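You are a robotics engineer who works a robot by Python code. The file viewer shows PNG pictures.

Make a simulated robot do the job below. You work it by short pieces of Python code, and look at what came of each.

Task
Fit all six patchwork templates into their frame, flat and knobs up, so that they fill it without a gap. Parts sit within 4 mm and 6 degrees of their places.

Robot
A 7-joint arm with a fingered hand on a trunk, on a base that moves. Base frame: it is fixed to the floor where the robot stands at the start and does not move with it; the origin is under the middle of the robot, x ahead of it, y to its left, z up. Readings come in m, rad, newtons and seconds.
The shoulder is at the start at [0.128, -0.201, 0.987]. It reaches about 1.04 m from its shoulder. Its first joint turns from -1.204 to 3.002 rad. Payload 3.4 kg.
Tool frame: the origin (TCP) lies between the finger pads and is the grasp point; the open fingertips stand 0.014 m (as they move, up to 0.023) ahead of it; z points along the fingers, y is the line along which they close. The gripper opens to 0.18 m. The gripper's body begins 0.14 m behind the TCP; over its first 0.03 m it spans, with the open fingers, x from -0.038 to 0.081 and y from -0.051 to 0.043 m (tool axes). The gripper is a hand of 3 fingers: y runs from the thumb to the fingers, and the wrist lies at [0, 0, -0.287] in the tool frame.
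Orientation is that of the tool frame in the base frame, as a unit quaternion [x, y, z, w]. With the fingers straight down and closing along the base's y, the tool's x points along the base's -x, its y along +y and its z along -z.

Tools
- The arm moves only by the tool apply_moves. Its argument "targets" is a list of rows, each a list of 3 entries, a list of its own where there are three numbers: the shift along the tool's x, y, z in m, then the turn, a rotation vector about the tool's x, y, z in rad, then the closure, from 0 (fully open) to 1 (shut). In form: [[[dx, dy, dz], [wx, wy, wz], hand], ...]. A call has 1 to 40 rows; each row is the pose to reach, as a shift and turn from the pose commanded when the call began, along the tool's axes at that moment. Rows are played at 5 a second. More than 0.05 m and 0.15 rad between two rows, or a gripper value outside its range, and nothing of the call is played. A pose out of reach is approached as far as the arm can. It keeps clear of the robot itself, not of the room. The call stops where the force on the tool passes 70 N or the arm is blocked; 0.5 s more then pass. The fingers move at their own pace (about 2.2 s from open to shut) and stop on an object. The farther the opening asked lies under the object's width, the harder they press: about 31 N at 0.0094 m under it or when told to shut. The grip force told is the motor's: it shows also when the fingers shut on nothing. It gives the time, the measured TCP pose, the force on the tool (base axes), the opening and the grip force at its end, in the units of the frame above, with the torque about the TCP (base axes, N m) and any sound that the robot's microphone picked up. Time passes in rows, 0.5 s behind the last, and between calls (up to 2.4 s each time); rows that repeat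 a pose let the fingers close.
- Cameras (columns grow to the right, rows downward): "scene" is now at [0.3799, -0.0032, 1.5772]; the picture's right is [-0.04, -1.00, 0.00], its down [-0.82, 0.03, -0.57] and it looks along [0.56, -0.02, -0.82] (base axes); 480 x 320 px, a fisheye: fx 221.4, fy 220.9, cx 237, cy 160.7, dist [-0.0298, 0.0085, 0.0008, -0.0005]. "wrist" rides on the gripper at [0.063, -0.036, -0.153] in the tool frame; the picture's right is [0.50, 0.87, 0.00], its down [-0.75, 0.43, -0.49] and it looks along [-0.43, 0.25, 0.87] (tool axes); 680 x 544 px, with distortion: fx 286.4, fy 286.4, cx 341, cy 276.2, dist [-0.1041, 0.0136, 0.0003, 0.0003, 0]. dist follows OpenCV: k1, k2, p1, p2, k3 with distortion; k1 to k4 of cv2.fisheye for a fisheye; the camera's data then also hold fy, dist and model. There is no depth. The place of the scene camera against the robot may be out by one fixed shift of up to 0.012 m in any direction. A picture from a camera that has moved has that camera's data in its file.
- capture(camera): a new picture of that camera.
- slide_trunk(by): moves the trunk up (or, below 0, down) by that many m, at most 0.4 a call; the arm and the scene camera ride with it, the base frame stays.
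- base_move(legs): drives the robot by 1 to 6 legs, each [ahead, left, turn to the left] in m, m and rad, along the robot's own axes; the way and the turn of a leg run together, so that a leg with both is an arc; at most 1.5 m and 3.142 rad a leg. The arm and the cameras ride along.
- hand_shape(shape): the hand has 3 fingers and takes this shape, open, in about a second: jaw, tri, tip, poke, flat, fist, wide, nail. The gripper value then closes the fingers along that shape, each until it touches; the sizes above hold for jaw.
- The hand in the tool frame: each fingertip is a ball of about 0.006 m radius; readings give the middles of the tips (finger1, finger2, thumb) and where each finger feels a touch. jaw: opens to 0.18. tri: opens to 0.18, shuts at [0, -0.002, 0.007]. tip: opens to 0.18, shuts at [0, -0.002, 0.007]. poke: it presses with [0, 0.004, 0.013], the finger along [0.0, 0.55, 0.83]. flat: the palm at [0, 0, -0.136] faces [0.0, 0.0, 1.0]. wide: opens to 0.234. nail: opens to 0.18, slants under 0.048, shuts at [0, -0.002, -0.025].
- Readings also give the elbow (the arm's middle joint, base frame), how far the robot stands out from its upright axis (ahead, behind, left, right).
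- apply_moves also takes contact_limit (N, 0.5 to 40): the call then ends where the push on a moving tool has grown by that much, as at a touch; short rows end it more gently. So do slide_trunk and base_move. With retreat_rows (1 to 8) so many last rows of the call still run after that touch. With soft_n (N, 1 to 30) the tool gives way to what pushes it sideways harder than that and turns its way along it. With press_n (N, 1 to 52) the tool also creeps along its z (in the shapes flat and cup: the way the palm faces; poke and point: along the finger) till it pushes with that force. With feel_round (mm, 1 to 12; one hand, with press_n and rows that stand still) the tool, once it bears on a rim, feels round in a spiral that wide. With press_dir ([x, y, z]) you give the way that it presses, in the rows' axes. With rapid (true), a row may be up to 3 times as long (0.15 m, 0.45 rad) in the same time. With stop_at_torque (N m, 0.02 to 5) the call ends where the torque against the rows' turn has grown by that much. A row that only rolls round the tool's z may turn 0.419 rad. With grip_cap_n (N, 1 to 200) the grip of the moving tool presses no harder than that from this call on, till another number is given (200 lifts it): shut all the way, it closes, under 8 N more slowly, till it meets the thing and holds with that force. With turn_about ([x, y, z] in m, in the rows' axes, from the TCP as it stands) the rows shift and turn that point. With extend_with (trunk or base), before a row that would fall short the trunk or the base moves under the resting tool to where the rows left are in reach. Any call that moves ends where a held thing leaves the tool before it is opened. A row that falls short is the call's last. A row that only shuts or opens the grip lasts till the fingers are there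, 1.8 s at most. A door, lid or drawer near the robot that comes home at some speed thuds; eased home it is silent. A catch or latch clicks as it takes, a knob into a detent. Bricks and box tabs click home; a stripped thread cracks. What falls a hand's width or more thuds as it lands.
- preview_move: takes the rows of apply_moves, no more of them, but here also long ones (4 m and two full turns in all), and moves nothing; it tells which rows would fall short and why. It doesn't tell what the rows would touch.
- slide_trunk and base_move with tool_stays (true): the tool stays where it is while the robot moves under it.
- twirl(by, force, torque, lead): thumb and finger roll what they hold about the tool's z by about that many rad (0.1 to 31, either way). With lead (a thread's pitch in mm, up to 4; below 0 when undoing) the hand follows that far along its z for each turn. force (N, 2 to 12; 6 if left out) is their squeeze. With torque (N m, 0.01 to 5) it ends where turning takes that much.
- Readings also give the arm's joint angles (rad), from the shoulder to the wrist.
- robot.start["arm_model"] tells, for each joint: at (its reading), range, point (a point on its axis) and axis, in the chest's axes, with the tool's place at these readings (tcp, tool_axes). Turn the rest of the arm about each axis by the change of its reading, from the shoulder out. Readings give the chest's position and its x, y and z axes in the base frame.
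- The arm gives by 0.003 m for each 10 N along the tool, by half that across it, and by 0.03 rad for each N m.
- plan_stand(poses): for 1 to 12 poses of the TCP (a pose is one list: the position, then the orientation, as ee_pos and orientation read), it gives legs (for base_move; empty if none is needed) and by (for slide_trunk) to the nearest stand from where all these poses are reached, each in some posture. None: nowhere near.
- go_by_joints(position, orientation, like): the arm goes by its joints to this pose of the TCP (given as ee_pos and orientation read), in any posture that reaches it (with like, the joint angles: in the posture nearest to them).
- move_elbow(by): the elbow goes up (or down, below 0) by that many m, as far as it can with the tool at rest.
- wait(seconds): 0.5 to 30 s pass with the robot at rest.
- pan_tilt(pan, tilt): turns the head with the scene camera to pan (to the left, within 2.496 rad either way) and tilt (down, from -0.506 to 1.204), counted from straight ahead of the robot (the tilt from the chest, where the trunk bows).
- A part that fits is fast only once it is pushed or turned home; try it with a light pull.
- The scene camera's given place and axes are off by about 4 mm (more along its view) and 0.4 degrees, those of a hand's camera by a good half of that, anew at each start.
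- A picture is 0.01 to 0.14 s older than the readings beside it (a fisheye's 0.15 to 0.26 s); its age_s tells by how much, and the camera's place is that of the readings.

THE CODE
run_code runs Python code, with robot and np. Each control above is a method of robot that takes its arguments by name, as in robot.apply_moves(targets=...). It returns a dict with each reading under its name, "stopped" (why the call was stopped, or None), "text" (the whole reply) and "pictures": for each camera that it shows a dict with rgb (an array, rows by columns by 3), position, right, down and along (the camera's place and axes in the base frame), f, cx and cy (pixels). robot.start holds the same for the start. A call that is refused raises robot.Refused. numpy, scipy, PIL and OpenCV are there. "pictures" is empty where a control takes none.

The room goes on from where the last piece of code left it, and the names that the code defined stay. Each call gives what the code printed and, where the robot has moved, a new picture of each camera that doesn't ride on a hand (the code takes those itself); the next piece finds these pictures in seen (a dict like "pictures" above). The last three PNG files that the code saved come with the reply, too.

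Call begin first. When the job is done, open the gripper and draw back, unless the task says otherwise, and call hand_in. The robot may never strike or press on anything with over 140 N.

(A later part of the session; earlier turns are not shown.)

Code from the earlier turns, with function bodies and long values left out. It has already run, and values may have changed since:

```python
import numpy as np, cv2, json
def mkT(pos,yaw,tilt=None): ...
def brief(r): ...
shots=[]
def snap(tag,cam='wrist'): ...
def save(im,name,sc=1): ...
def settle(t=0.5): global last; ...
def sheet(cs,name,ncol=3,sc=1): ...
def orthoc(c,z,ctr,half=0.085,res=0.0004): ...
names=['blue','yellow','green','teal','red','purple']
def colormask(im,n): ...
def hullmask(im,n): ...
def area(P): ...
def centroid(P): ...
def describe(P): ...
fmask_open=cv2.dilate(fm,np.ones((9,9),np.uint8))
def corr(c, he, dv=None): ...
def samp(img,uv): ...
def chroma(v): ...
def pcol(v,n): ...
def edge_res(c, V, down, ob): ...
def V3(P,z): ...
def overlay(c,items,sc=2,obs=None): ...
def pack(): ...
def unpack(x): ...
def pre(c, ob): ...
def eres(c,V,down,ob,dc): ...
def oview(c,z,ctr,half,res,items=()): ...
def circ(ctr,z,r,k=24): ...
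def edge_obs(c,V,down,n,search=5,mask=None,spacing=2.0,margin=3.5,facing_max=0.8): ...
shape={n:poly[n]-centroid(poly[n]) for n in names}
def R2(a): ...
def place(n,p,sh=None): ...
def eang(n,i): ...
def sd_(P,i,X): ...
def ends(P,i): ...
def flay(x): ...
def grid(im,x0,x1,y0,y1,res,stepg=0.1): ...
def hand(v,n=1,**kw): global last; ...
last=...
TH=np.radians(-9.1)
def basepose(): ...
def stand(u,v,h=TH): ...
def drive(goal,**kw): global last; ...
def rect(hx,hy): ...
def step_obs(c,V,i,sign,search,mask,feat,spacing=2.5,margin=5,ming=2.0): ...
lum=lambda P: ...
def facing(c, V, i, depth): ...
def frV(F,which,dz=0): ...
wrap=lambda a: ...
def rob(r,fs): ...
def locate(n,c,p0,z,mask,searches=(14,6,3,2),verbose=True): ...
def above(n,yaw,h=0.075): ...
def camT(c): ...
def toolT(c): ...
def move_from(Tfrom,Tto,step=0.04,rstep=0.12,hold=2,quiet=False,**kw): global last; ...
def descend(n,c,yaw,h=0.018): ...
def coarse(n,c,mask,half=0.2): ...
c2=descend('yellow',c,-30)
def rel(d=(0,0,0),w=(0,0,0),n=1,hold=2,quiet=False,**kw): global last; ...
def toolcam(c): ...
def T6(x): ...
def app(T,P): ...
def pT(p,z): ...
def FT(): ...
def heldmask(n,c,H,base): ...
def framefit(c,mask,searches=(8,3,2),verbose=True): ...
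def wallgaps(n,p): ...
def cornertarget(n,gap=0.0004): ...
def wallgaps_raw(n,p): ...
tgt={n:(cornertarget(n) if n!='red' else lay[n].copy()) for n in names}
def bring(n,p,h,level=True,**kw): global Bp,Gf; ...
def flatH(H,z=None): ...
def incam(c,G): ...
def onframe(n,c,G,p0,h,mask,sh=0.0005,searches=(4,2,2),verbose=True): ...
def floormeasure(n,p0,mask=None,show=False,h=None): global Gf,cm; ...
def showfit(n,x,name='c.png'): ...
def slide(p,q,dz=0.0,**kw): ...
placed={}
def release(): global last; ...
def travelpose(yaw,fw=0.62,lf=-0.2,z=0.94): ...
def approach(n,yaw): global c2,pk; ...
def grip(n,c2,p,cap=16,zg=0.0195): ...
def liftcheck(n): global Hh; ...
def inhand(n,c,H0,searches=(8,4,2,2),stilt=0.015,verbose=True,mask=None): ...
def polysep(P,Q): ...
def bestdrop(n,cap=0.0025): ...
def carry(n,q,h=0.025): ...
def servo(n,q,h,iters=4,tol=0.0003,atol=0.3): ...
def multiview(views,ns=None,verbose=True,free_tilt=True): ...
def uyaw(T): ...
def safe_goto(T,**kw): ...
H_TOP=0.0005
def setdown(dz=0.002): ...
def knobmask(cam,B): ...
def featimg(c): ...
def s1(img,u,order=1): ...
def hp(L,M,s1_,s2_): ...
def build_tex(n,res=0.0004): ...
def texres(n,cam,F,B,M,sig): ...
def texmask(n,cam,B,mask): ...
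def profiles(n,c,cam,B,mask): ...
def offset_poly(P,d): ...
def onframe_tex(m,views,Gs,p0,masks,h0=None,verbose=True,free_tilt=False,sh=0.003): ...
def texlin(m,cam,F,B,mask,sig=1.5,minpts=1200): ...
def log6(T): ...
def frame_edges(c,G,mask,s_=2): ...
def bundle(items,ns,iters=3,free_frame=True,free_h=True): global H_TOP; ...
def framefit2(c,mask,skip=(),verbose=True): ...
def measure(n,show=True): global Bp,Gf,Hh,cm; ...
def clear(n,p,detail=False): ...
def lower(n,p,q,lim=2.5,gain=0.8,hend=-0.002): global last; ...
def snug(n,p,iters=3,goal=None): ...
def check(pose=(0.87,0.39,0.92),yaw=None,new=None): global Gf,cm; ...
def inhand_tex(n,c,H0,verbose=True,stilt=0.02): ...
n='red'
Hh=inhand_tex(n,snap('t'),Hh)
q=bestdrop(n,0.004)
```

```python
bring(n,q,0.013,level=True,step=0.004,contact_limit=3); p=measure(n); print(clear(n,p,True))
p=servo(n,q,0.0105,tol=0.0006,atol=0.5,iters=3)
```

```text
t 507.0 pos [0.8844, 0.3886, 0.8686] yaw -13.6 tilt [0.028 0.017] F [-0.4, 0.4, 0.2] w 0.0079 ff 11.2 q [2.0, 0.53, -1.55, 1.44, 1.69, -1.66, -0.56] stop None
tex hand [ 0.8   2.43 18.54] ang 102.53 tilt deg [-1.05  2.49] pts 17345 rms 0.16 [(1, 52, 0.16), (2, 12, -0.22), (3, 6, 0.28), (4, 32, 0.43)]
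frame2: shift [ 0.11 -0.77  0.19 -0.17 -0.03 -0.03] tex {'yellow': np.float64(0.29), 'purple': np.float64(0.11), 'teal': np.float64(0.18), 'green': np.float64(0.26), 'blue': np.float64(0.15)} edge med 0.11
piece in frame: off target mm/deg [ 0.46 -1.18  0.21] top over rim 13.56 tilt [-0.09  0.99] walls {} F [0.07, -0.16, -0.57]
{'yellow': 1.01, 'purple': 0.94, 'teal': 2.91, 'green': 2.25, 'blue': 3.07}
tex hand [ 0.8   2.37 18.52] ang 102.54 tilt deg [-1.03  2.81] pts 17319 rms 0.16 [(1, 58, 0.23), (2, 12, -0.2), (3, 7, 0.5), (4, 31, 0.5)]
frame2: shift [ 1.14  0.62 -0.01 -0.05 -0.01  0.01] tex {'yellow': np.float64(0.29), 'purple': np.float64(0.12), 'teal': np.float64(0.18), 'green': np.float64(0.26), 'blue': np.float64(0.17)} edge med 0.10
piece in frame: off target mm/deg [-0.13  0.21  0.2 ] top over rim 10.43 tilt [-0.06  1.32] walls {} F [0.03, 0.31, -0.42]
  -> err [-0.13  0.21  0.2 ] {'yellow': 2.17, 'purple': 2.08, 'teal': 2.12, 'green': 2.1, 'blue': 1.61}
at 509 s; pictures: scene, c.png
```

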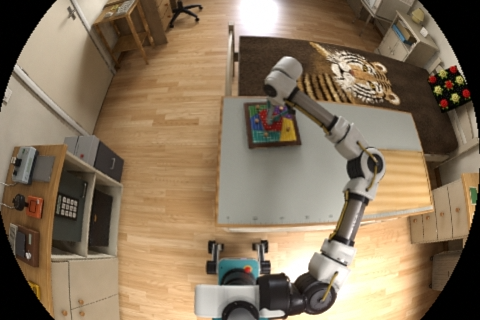

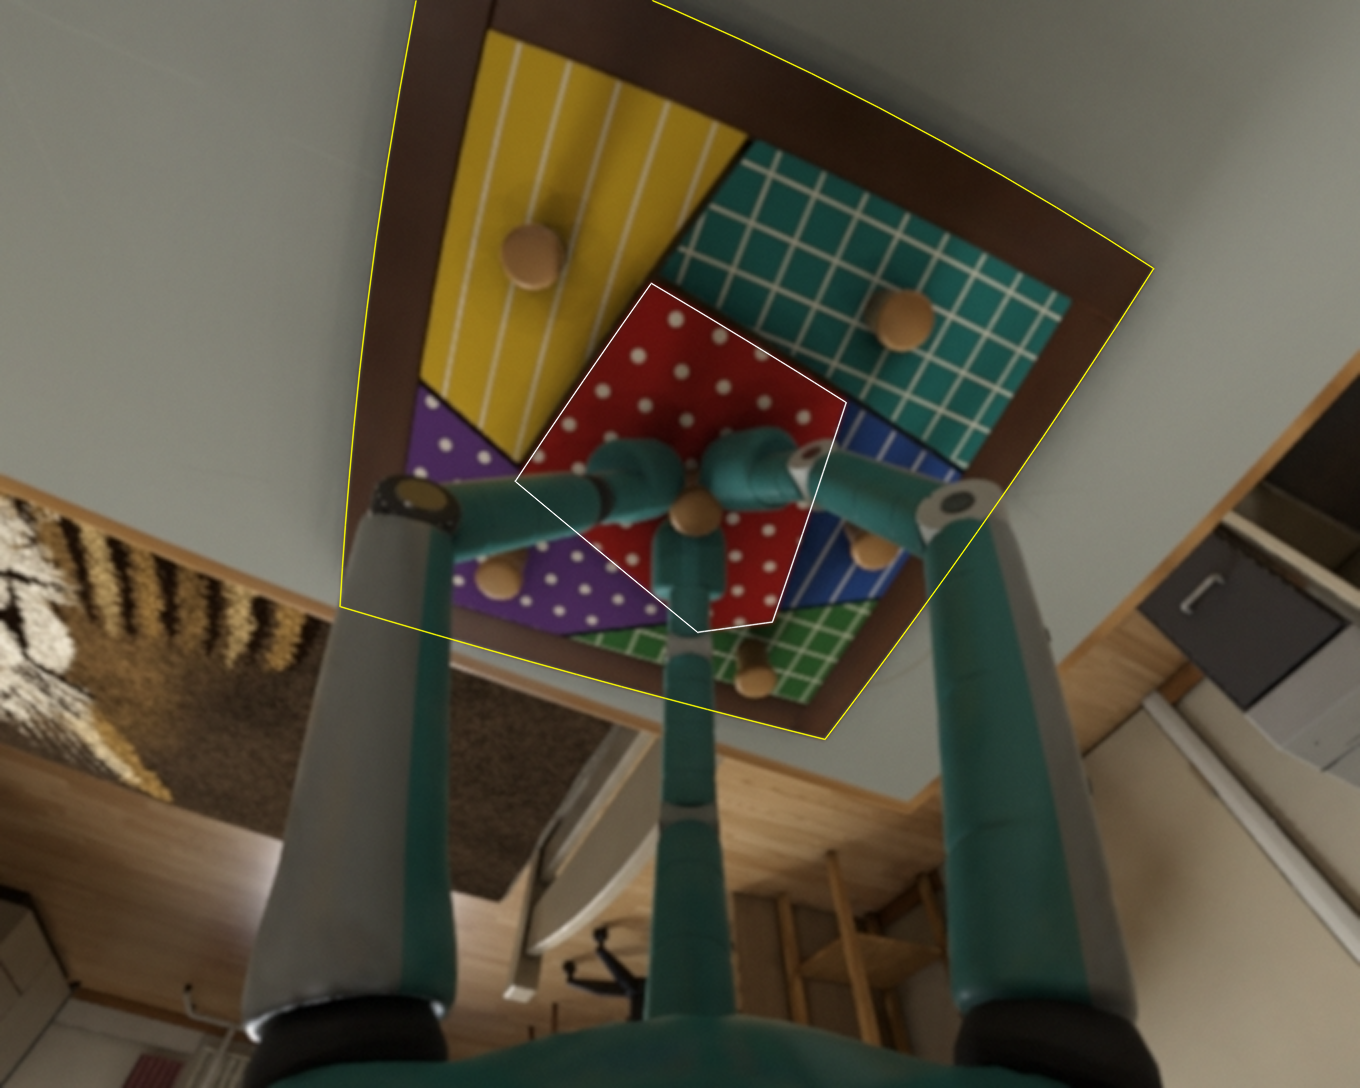

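```python
p=lower(n,p,q)
```

```text
t 513.5 pos [0.8838, 0.3899, 0.8562] yaw -13.6 tilt [0.028 0.017] F [0.7, -0.8, 2.3] w 0.0089 ff 13.5 q [1.98, 0.53, -1.55, 1.45, 1.68, -1.65, -0.56] stop stopped in row 18: the force on the tool changed by as much as was asked; the commanded pose now lies on the row's line, as far along as the tool got
tex hand [ 0.83  2.56 18.47] ang 102.56 tilt deg [-1.21  1.69] pts 17393 rms 0.16 [(1, 47, -0.15), (2, 13, 0.41), (3, 9, 0.4), (4, 33, 0.89)]
frame2: shift [ 0.84  1.14  0.38 -0.1  -0.04  0.  ] tex {'yellow': np.float64(0.26), 'purple': np.float64(0.12), 'teal': np.float64(0.19), 'green': np.float64(0.24), 'blue': np.float64(0.13)} edge med 0.11
piece in frame: off target mm/deg [-0.29  0.11  0.22] top over rim 0.90 tilt [-0.06  0.16] walls {} F [-0.02, -0.3, 0.8]
{'yellow': 2.02, 'purple': 2.17, 'teal': 1.96, 'green': 2.28, 'blue': 1.67}
at 514 s; pictures: scene, c.png
```

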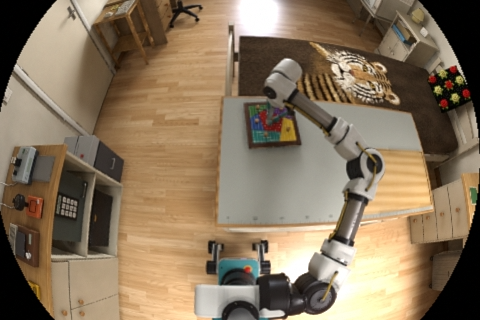

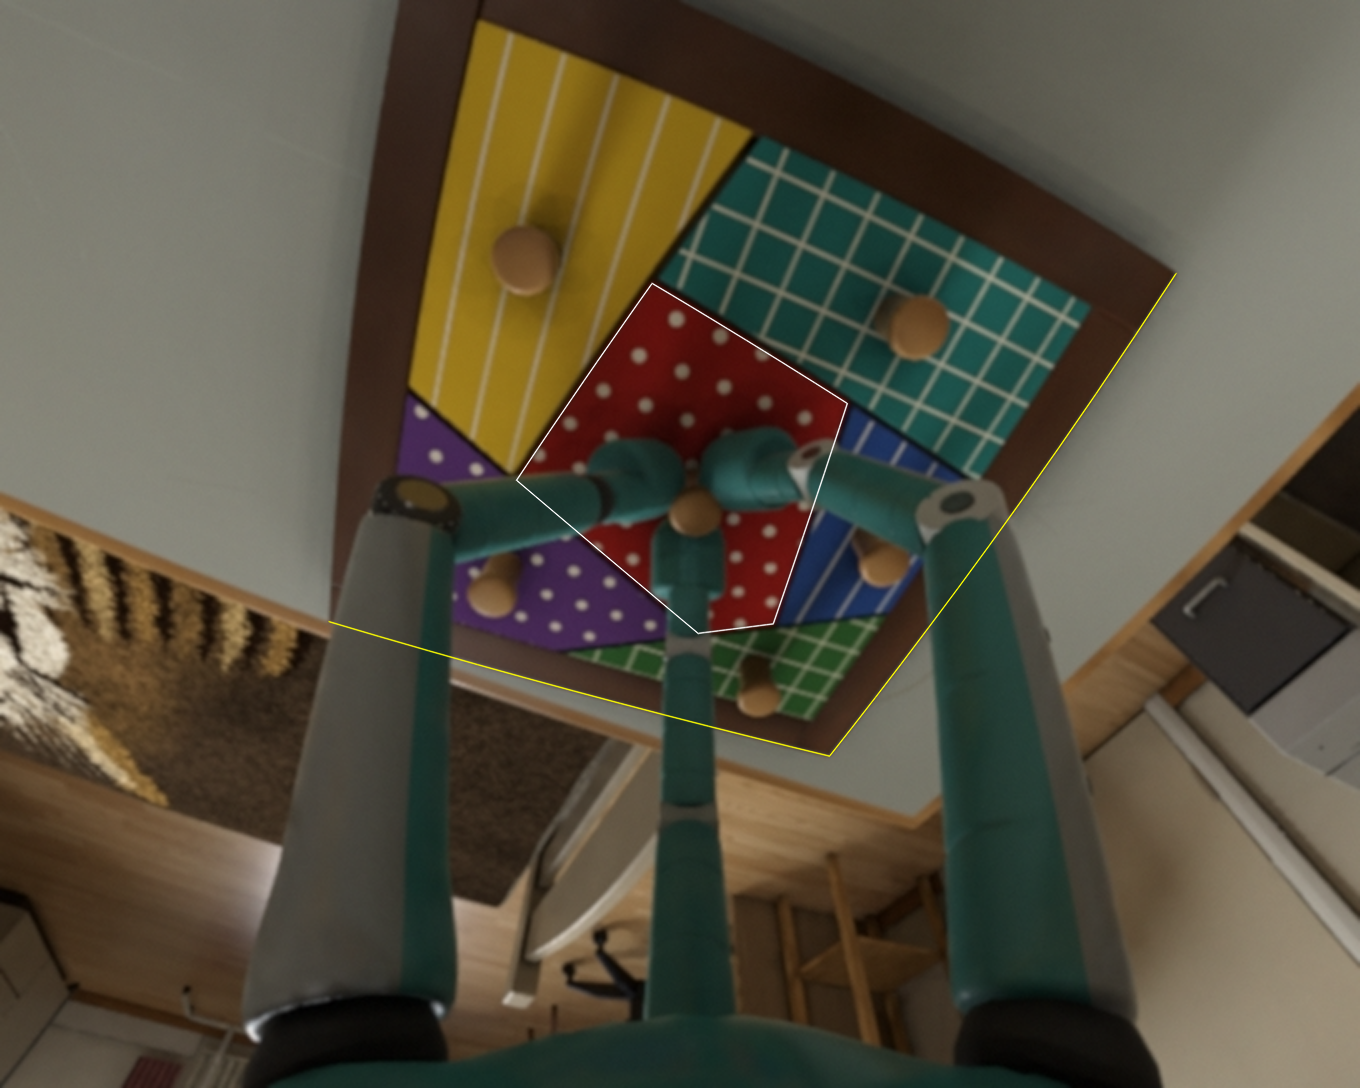

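```python
placed[n]=p; release(); check(pose=(0.90,0.40,0.925),yaw=-14,new=n)
fv=[cm]
for (x_,y_,z_,yw) in [(0.88,0.37,0.925,65),(0.89,0.39,0.925,-125)]:
    safe_goto(mkT([x_,y_,z_],np.radians(yw)),hold=2,quiet=True); settle(); fv.append(snap('final'))
Gs=[framefit2(c,fmask_open) for c in fv]
for m in names: onframe_tex(m,fv,Gs,placed[m],[fmask_open]*3,free_tilt=True)
sheet(fv,'d.png',3,0.9)
```

```text
t 516.1 pos [0.8839, 0.3899, 0.8559] yaw -13.6 tilt [0.03  0.017] F [-0.4, -0.1, -0.6] w 0.037 ff 0.1 q [1.98, 0.54, -1.55, 1.45, 1.68, -1.65, -0.56] stop None
t 517.9 pos [0.8824, 0.3893, 0.8855] yaw -13.6 tilt [0.03  0.017] F [-0.5, 0.9, -0.6] w 0.0376 ff 0.0 q [2.01, 0.52, -1.52, 1.43, 1.7, -1.7, -0.56] stop None
frame2: shift [-0.07 -0.46 -0.07 -0.16 -0.   -0.04] tex {'yellow': np.float64(0.16), 'purple': np.float64(0.11), 'teal': np.float64(0.12), 'green': np.float64(0.26), 'blue': np.float64(0.18)} edge med 0.11
yellow off layout [-1.12 -1.22  0.08] h 0.90 tilt [-0. -0.] walls {0: [-0.08, -0.08], 3: [0.19, 0.24]} views 1 rms 0.16
    moved [-0.02  0.01  0.01]
purple off layout [ 1.22 -0.79 -0.07] h 0.91 tilt [ 0. -0.] walls {0: [0.32, 0.49], 1: [0.35, 0.21]} views 1 rms 0.11
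    moved [ 0.04 -0.02  0.01]
teal off layout [-1.    0.62 -0.01] h 0.90 tilt [0. 0.] walls {2: [0.56, 0.64], 3: [0.48, 0.56]} views 1 rms 0.12
    moved [-0.02  0.    0.03]
green off layout [1.14 0.98 0.09] h 0.89 tilt [0. 0.] walls {1: [-0.02, 0.42], 2: [0.24, 0.09]} views 1 rms 0.25
    moved [-0.01 -0.07  0.02]
blue off layout [ 0.24  1.19 -0.09] h 0.92 tilt [ 0. -0.] walls {2: [0.05, -0.16]} views 1 rms 0.17
    moved [-0.26  0.01  0.04]
red off layout [ 0.02 -0.13  0.26] h 0.92 tilt [-0.  0.] walls {} views 1 rms 0.10
    moved [ 0.05 -0.04  0.04]
frame2: shift [-0.07 -0.46 -0.07 -0.16 -0.   -0.04] tex {'yellow': np.float64(0.16), 'purple': np.float64(0.11), 'teal': np.float64(0.12), 'green': np.float64(0.26), 'blue': np.float64(0.18), 'red': np.float64(0.1)} edge med 0.11
frame2: shift [-0.07 -0.74  0.38 -0.2  -0.03  0.02] tex {'yellow': np.float64(0.18), 'purple': np.float64(0.1), 'teal': np.float64(0.25), 'green': np.float64(0.34), 'blue': np.float64(0.42), 'red': np.float64(0.13)} edge med 0.08
frame2: shift [-0.12 -2.08 -0.85  0.   -0.04 -0.04] tex {'yellow': np.float64(0.35), 'purple': np.float64(0.16), 'teal': np.float64(0.2), 'green': np.float64(0.16), 'blue': np.float64(0.16), 'red': np.float64(0.13)} edge med 0.14
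blue off layout [ 0.96  1.19 -0.06] h 0.89 tilt [ 0.19 -0.65] walls {2: [0.03, -0.15]} views 3 rms 0.27
yellow off layout [-0.93 -1.23  0.1 ] h 0.91 tilt [-0.33 -0.26] walls {0: [-0.11, -0.07], 3: [0.36, 0.44]} views 3 rms 0.24
green off layout [1.22 1.02 0.08] h 0.78 tilt [0.11 0.12] walls {1: [-0.08, 0.34], 2: [0.21, 0.04]} views 3 rms 0.25
teal off layout [-0.99  0.59 -0.04] h 0.93 tilt [0.03 0.03] walls {2: [0.61, 0.66], 3: [0.52, 0.53]} views 3 rms 0.20
red off layout [ 0.02 -0.11  0.26] h 0.91 tilt [ 0.03 -0.03] walls {} views 3 rms 0.12
purple off layout [ 1.19 -0.75 -0.09] h 0.94 tilt [ 0.08 -0.  ] walls {0: [0.38, 0.52], 1: [0.4, 0.24]} views 3 rms 0.13
at 532 s; pictures: scene, c.png, d.png
```

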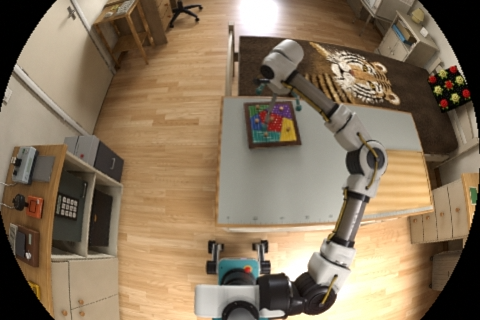

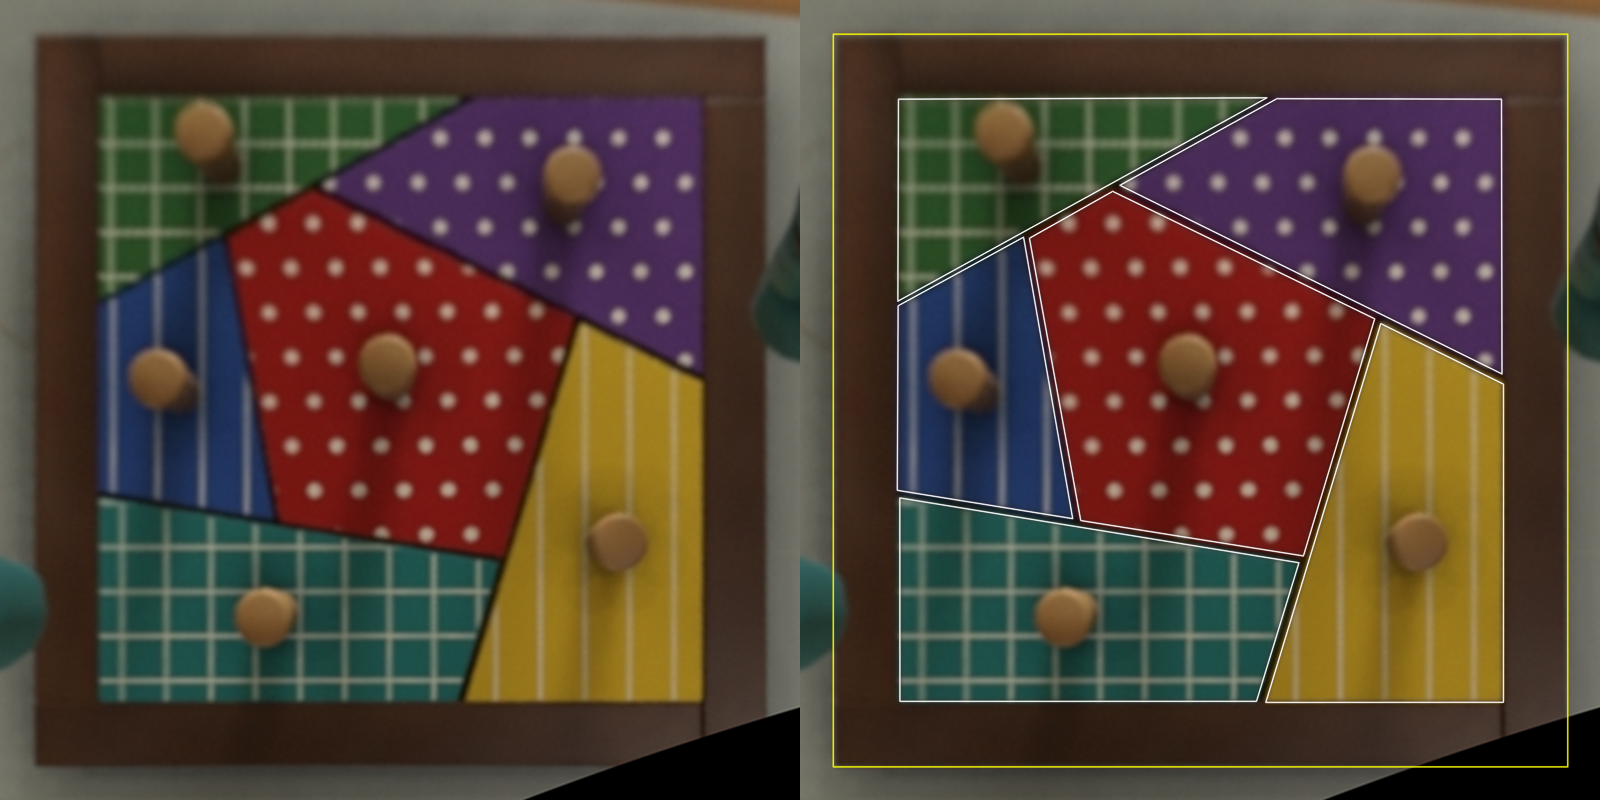

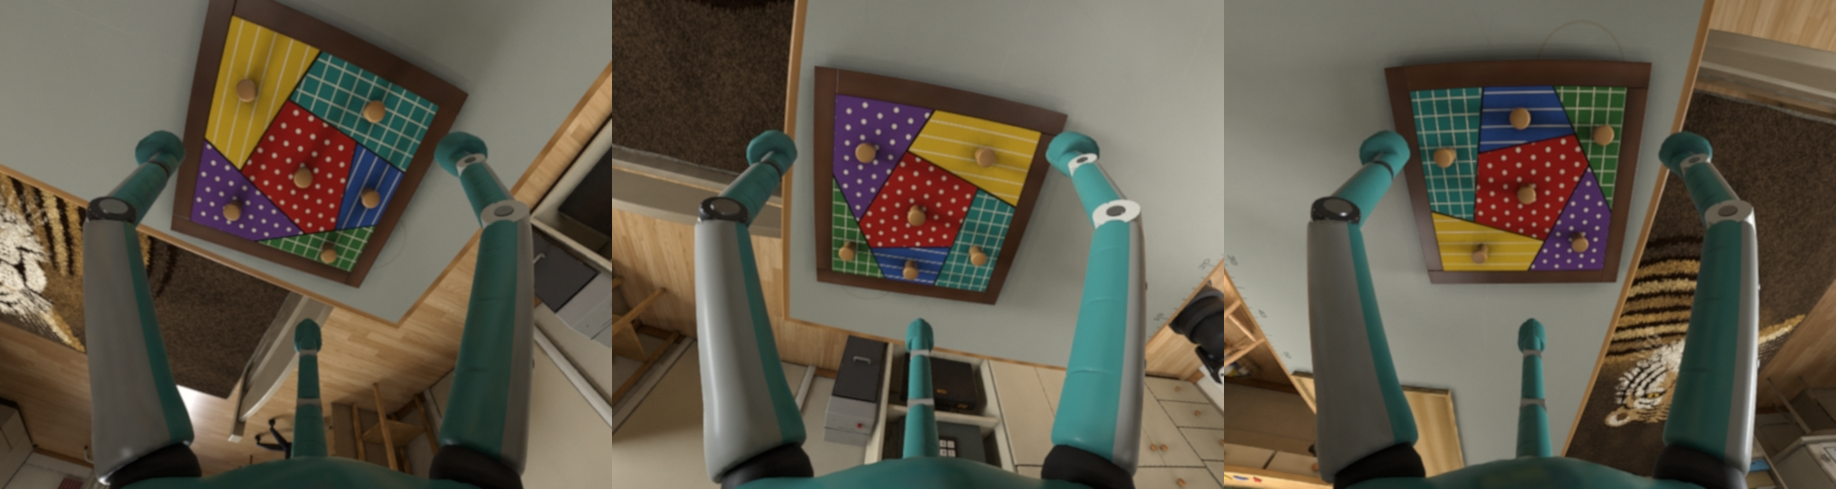

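```python
safe_goto(mkT([0.86,0.37,1.0],np.radians(-70)),hand=0.0)
safe_goto(mkT([0.68,0.25,1.02],np.radians(-20)),hand=0.0)
settle(3.0); brief(last)
a=snap('end'); b=snap('end','scene')
Gf=framefit2(a,fmask_open)
save(np.hstack([oview(incam(a,Gf),H_TOP,(0,0),0.136,0.0005,[])[:544,:544],a['rgb']]),'c.png',1.3)
save(b['rgb'],'d.png',3)
```

```text
t 534.2 pos [0.8606, 0.37, 1.0004] yaw -70.0 tilt [-0.006 -0.001] F [0.2, -0.2, -0.6] w 0.1797 ff 0.0 q [2.24, 0.5, -1.58, 1.32, 1.87, -1.84, 0.36] stop None
t 536.7 pos [0.6797, 0.2503, 1.0171] yaw -20.1 tilt [0.007 0.003] F [-0.1, -0.8, 1.2] w 0.1797 ff 0.1 q [2.28, 1.04, -1.53, 1.9, 1.96, -1.92, -0.43] stop None
t 539.7 pos [0.6794, 0.2501, 1.02] yaw -20.3 tilt [0.007 0.003] F [0.3, 0.5, -0.4] w 0.1797 ff 0.1 q [2.28, 1.04, -1.53, 1.9, 1.96, -1.92, -0.43] stop None
frame2: shift [ 0.38 -0.69 -0.89 -0.28 -0.08 -0.1 ] tex {'yellow': np.float64(0.51), 'purple': np.float64(0.61), 'teal': np.float64(0.62), 'green': np.float64(0.85), 'blue': np.float64(0.68), 'red': np.float64(0.62)} edge med 0.05
at 540 s; pictures: scene, c.png, d.png
```

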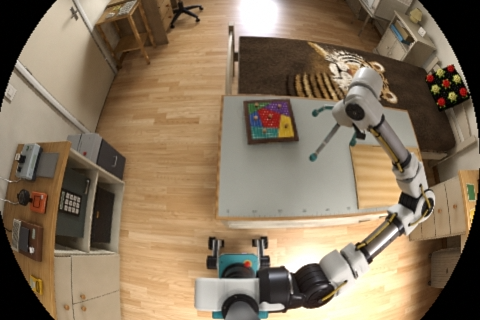

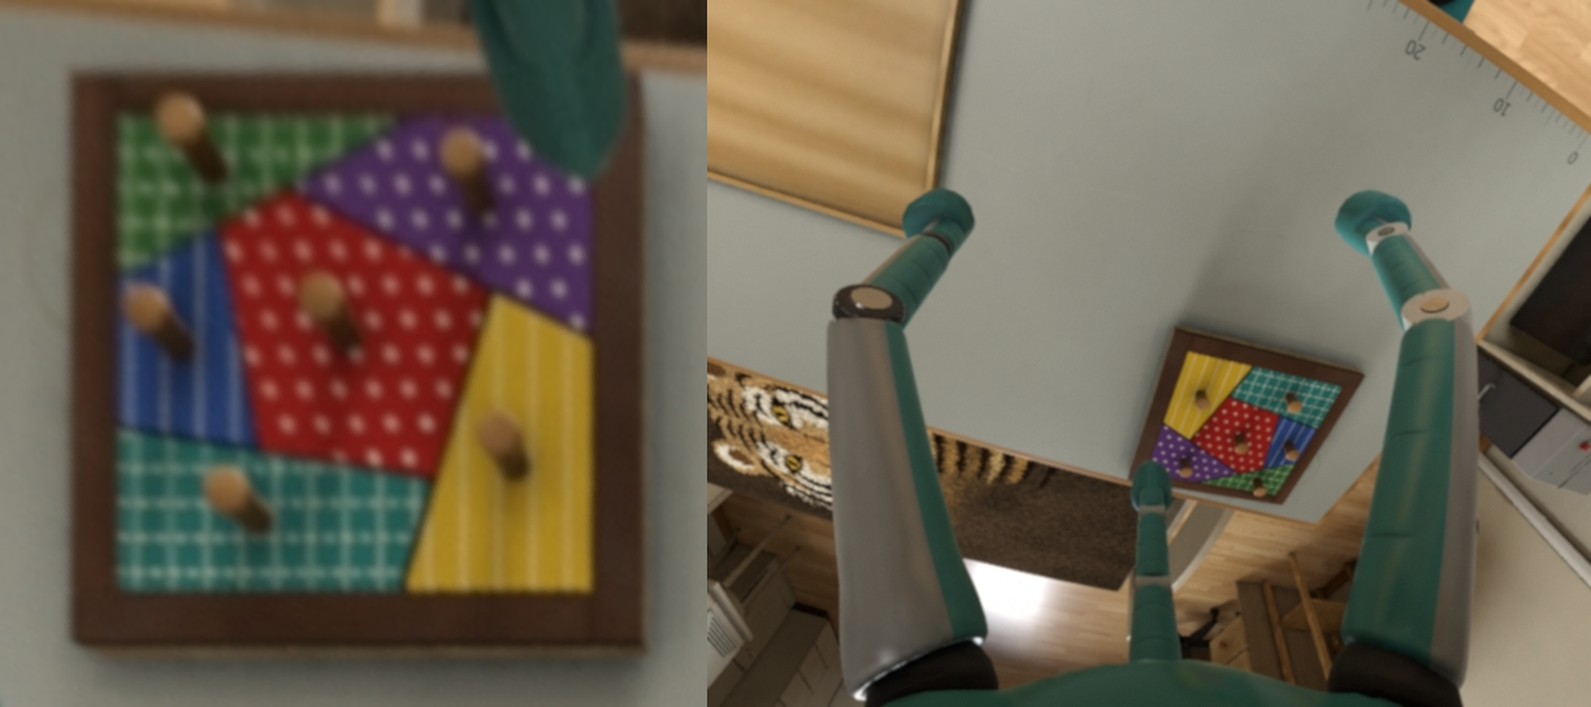

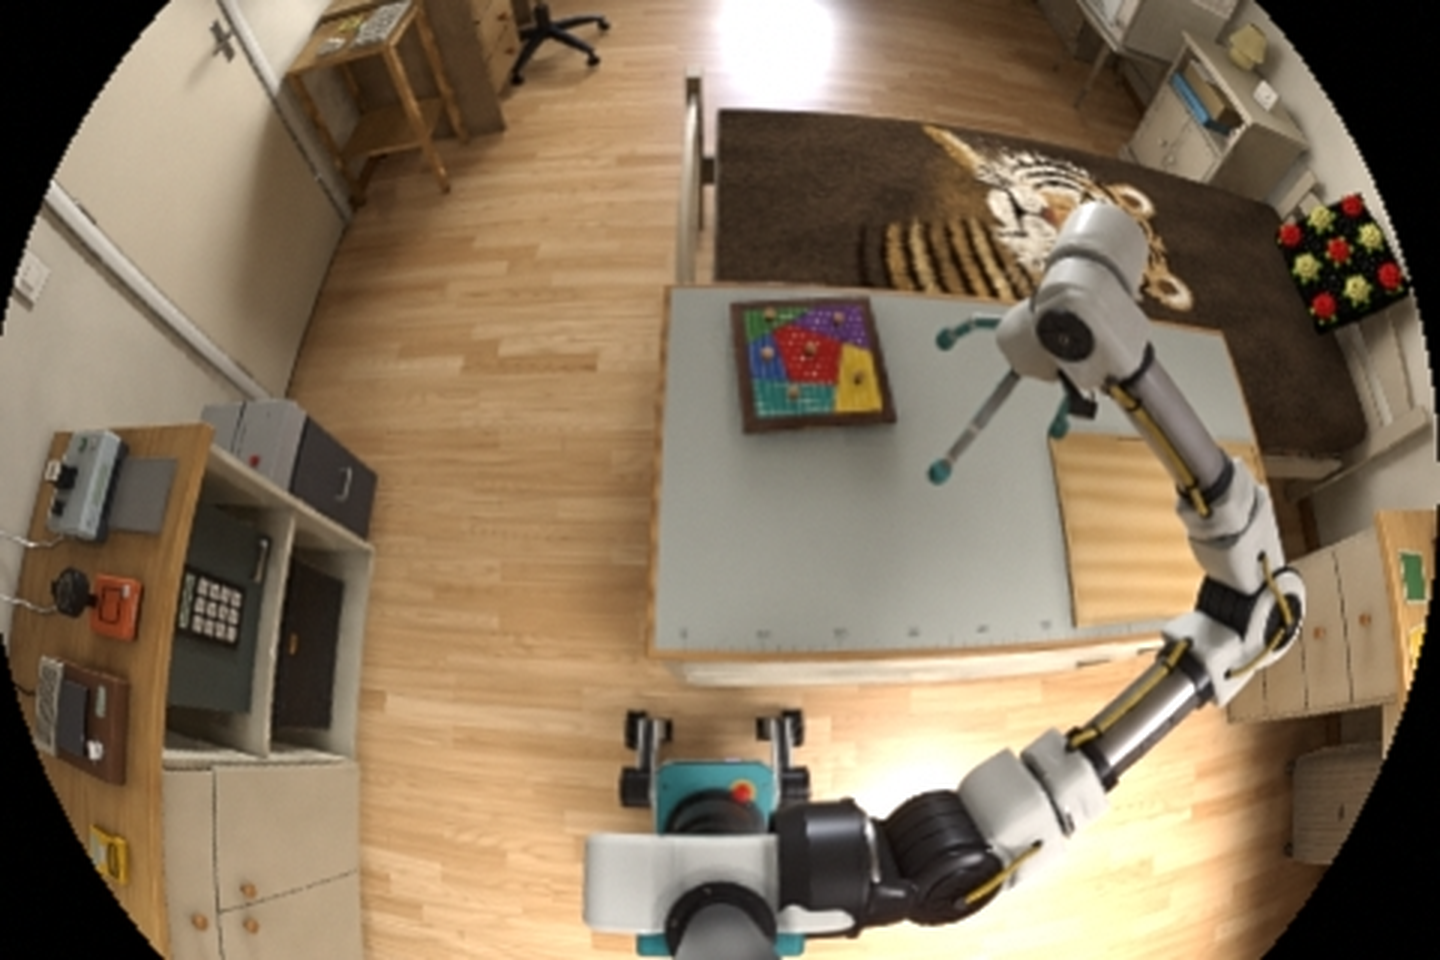

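Request:
hand_in()

```text
Handed in.
```

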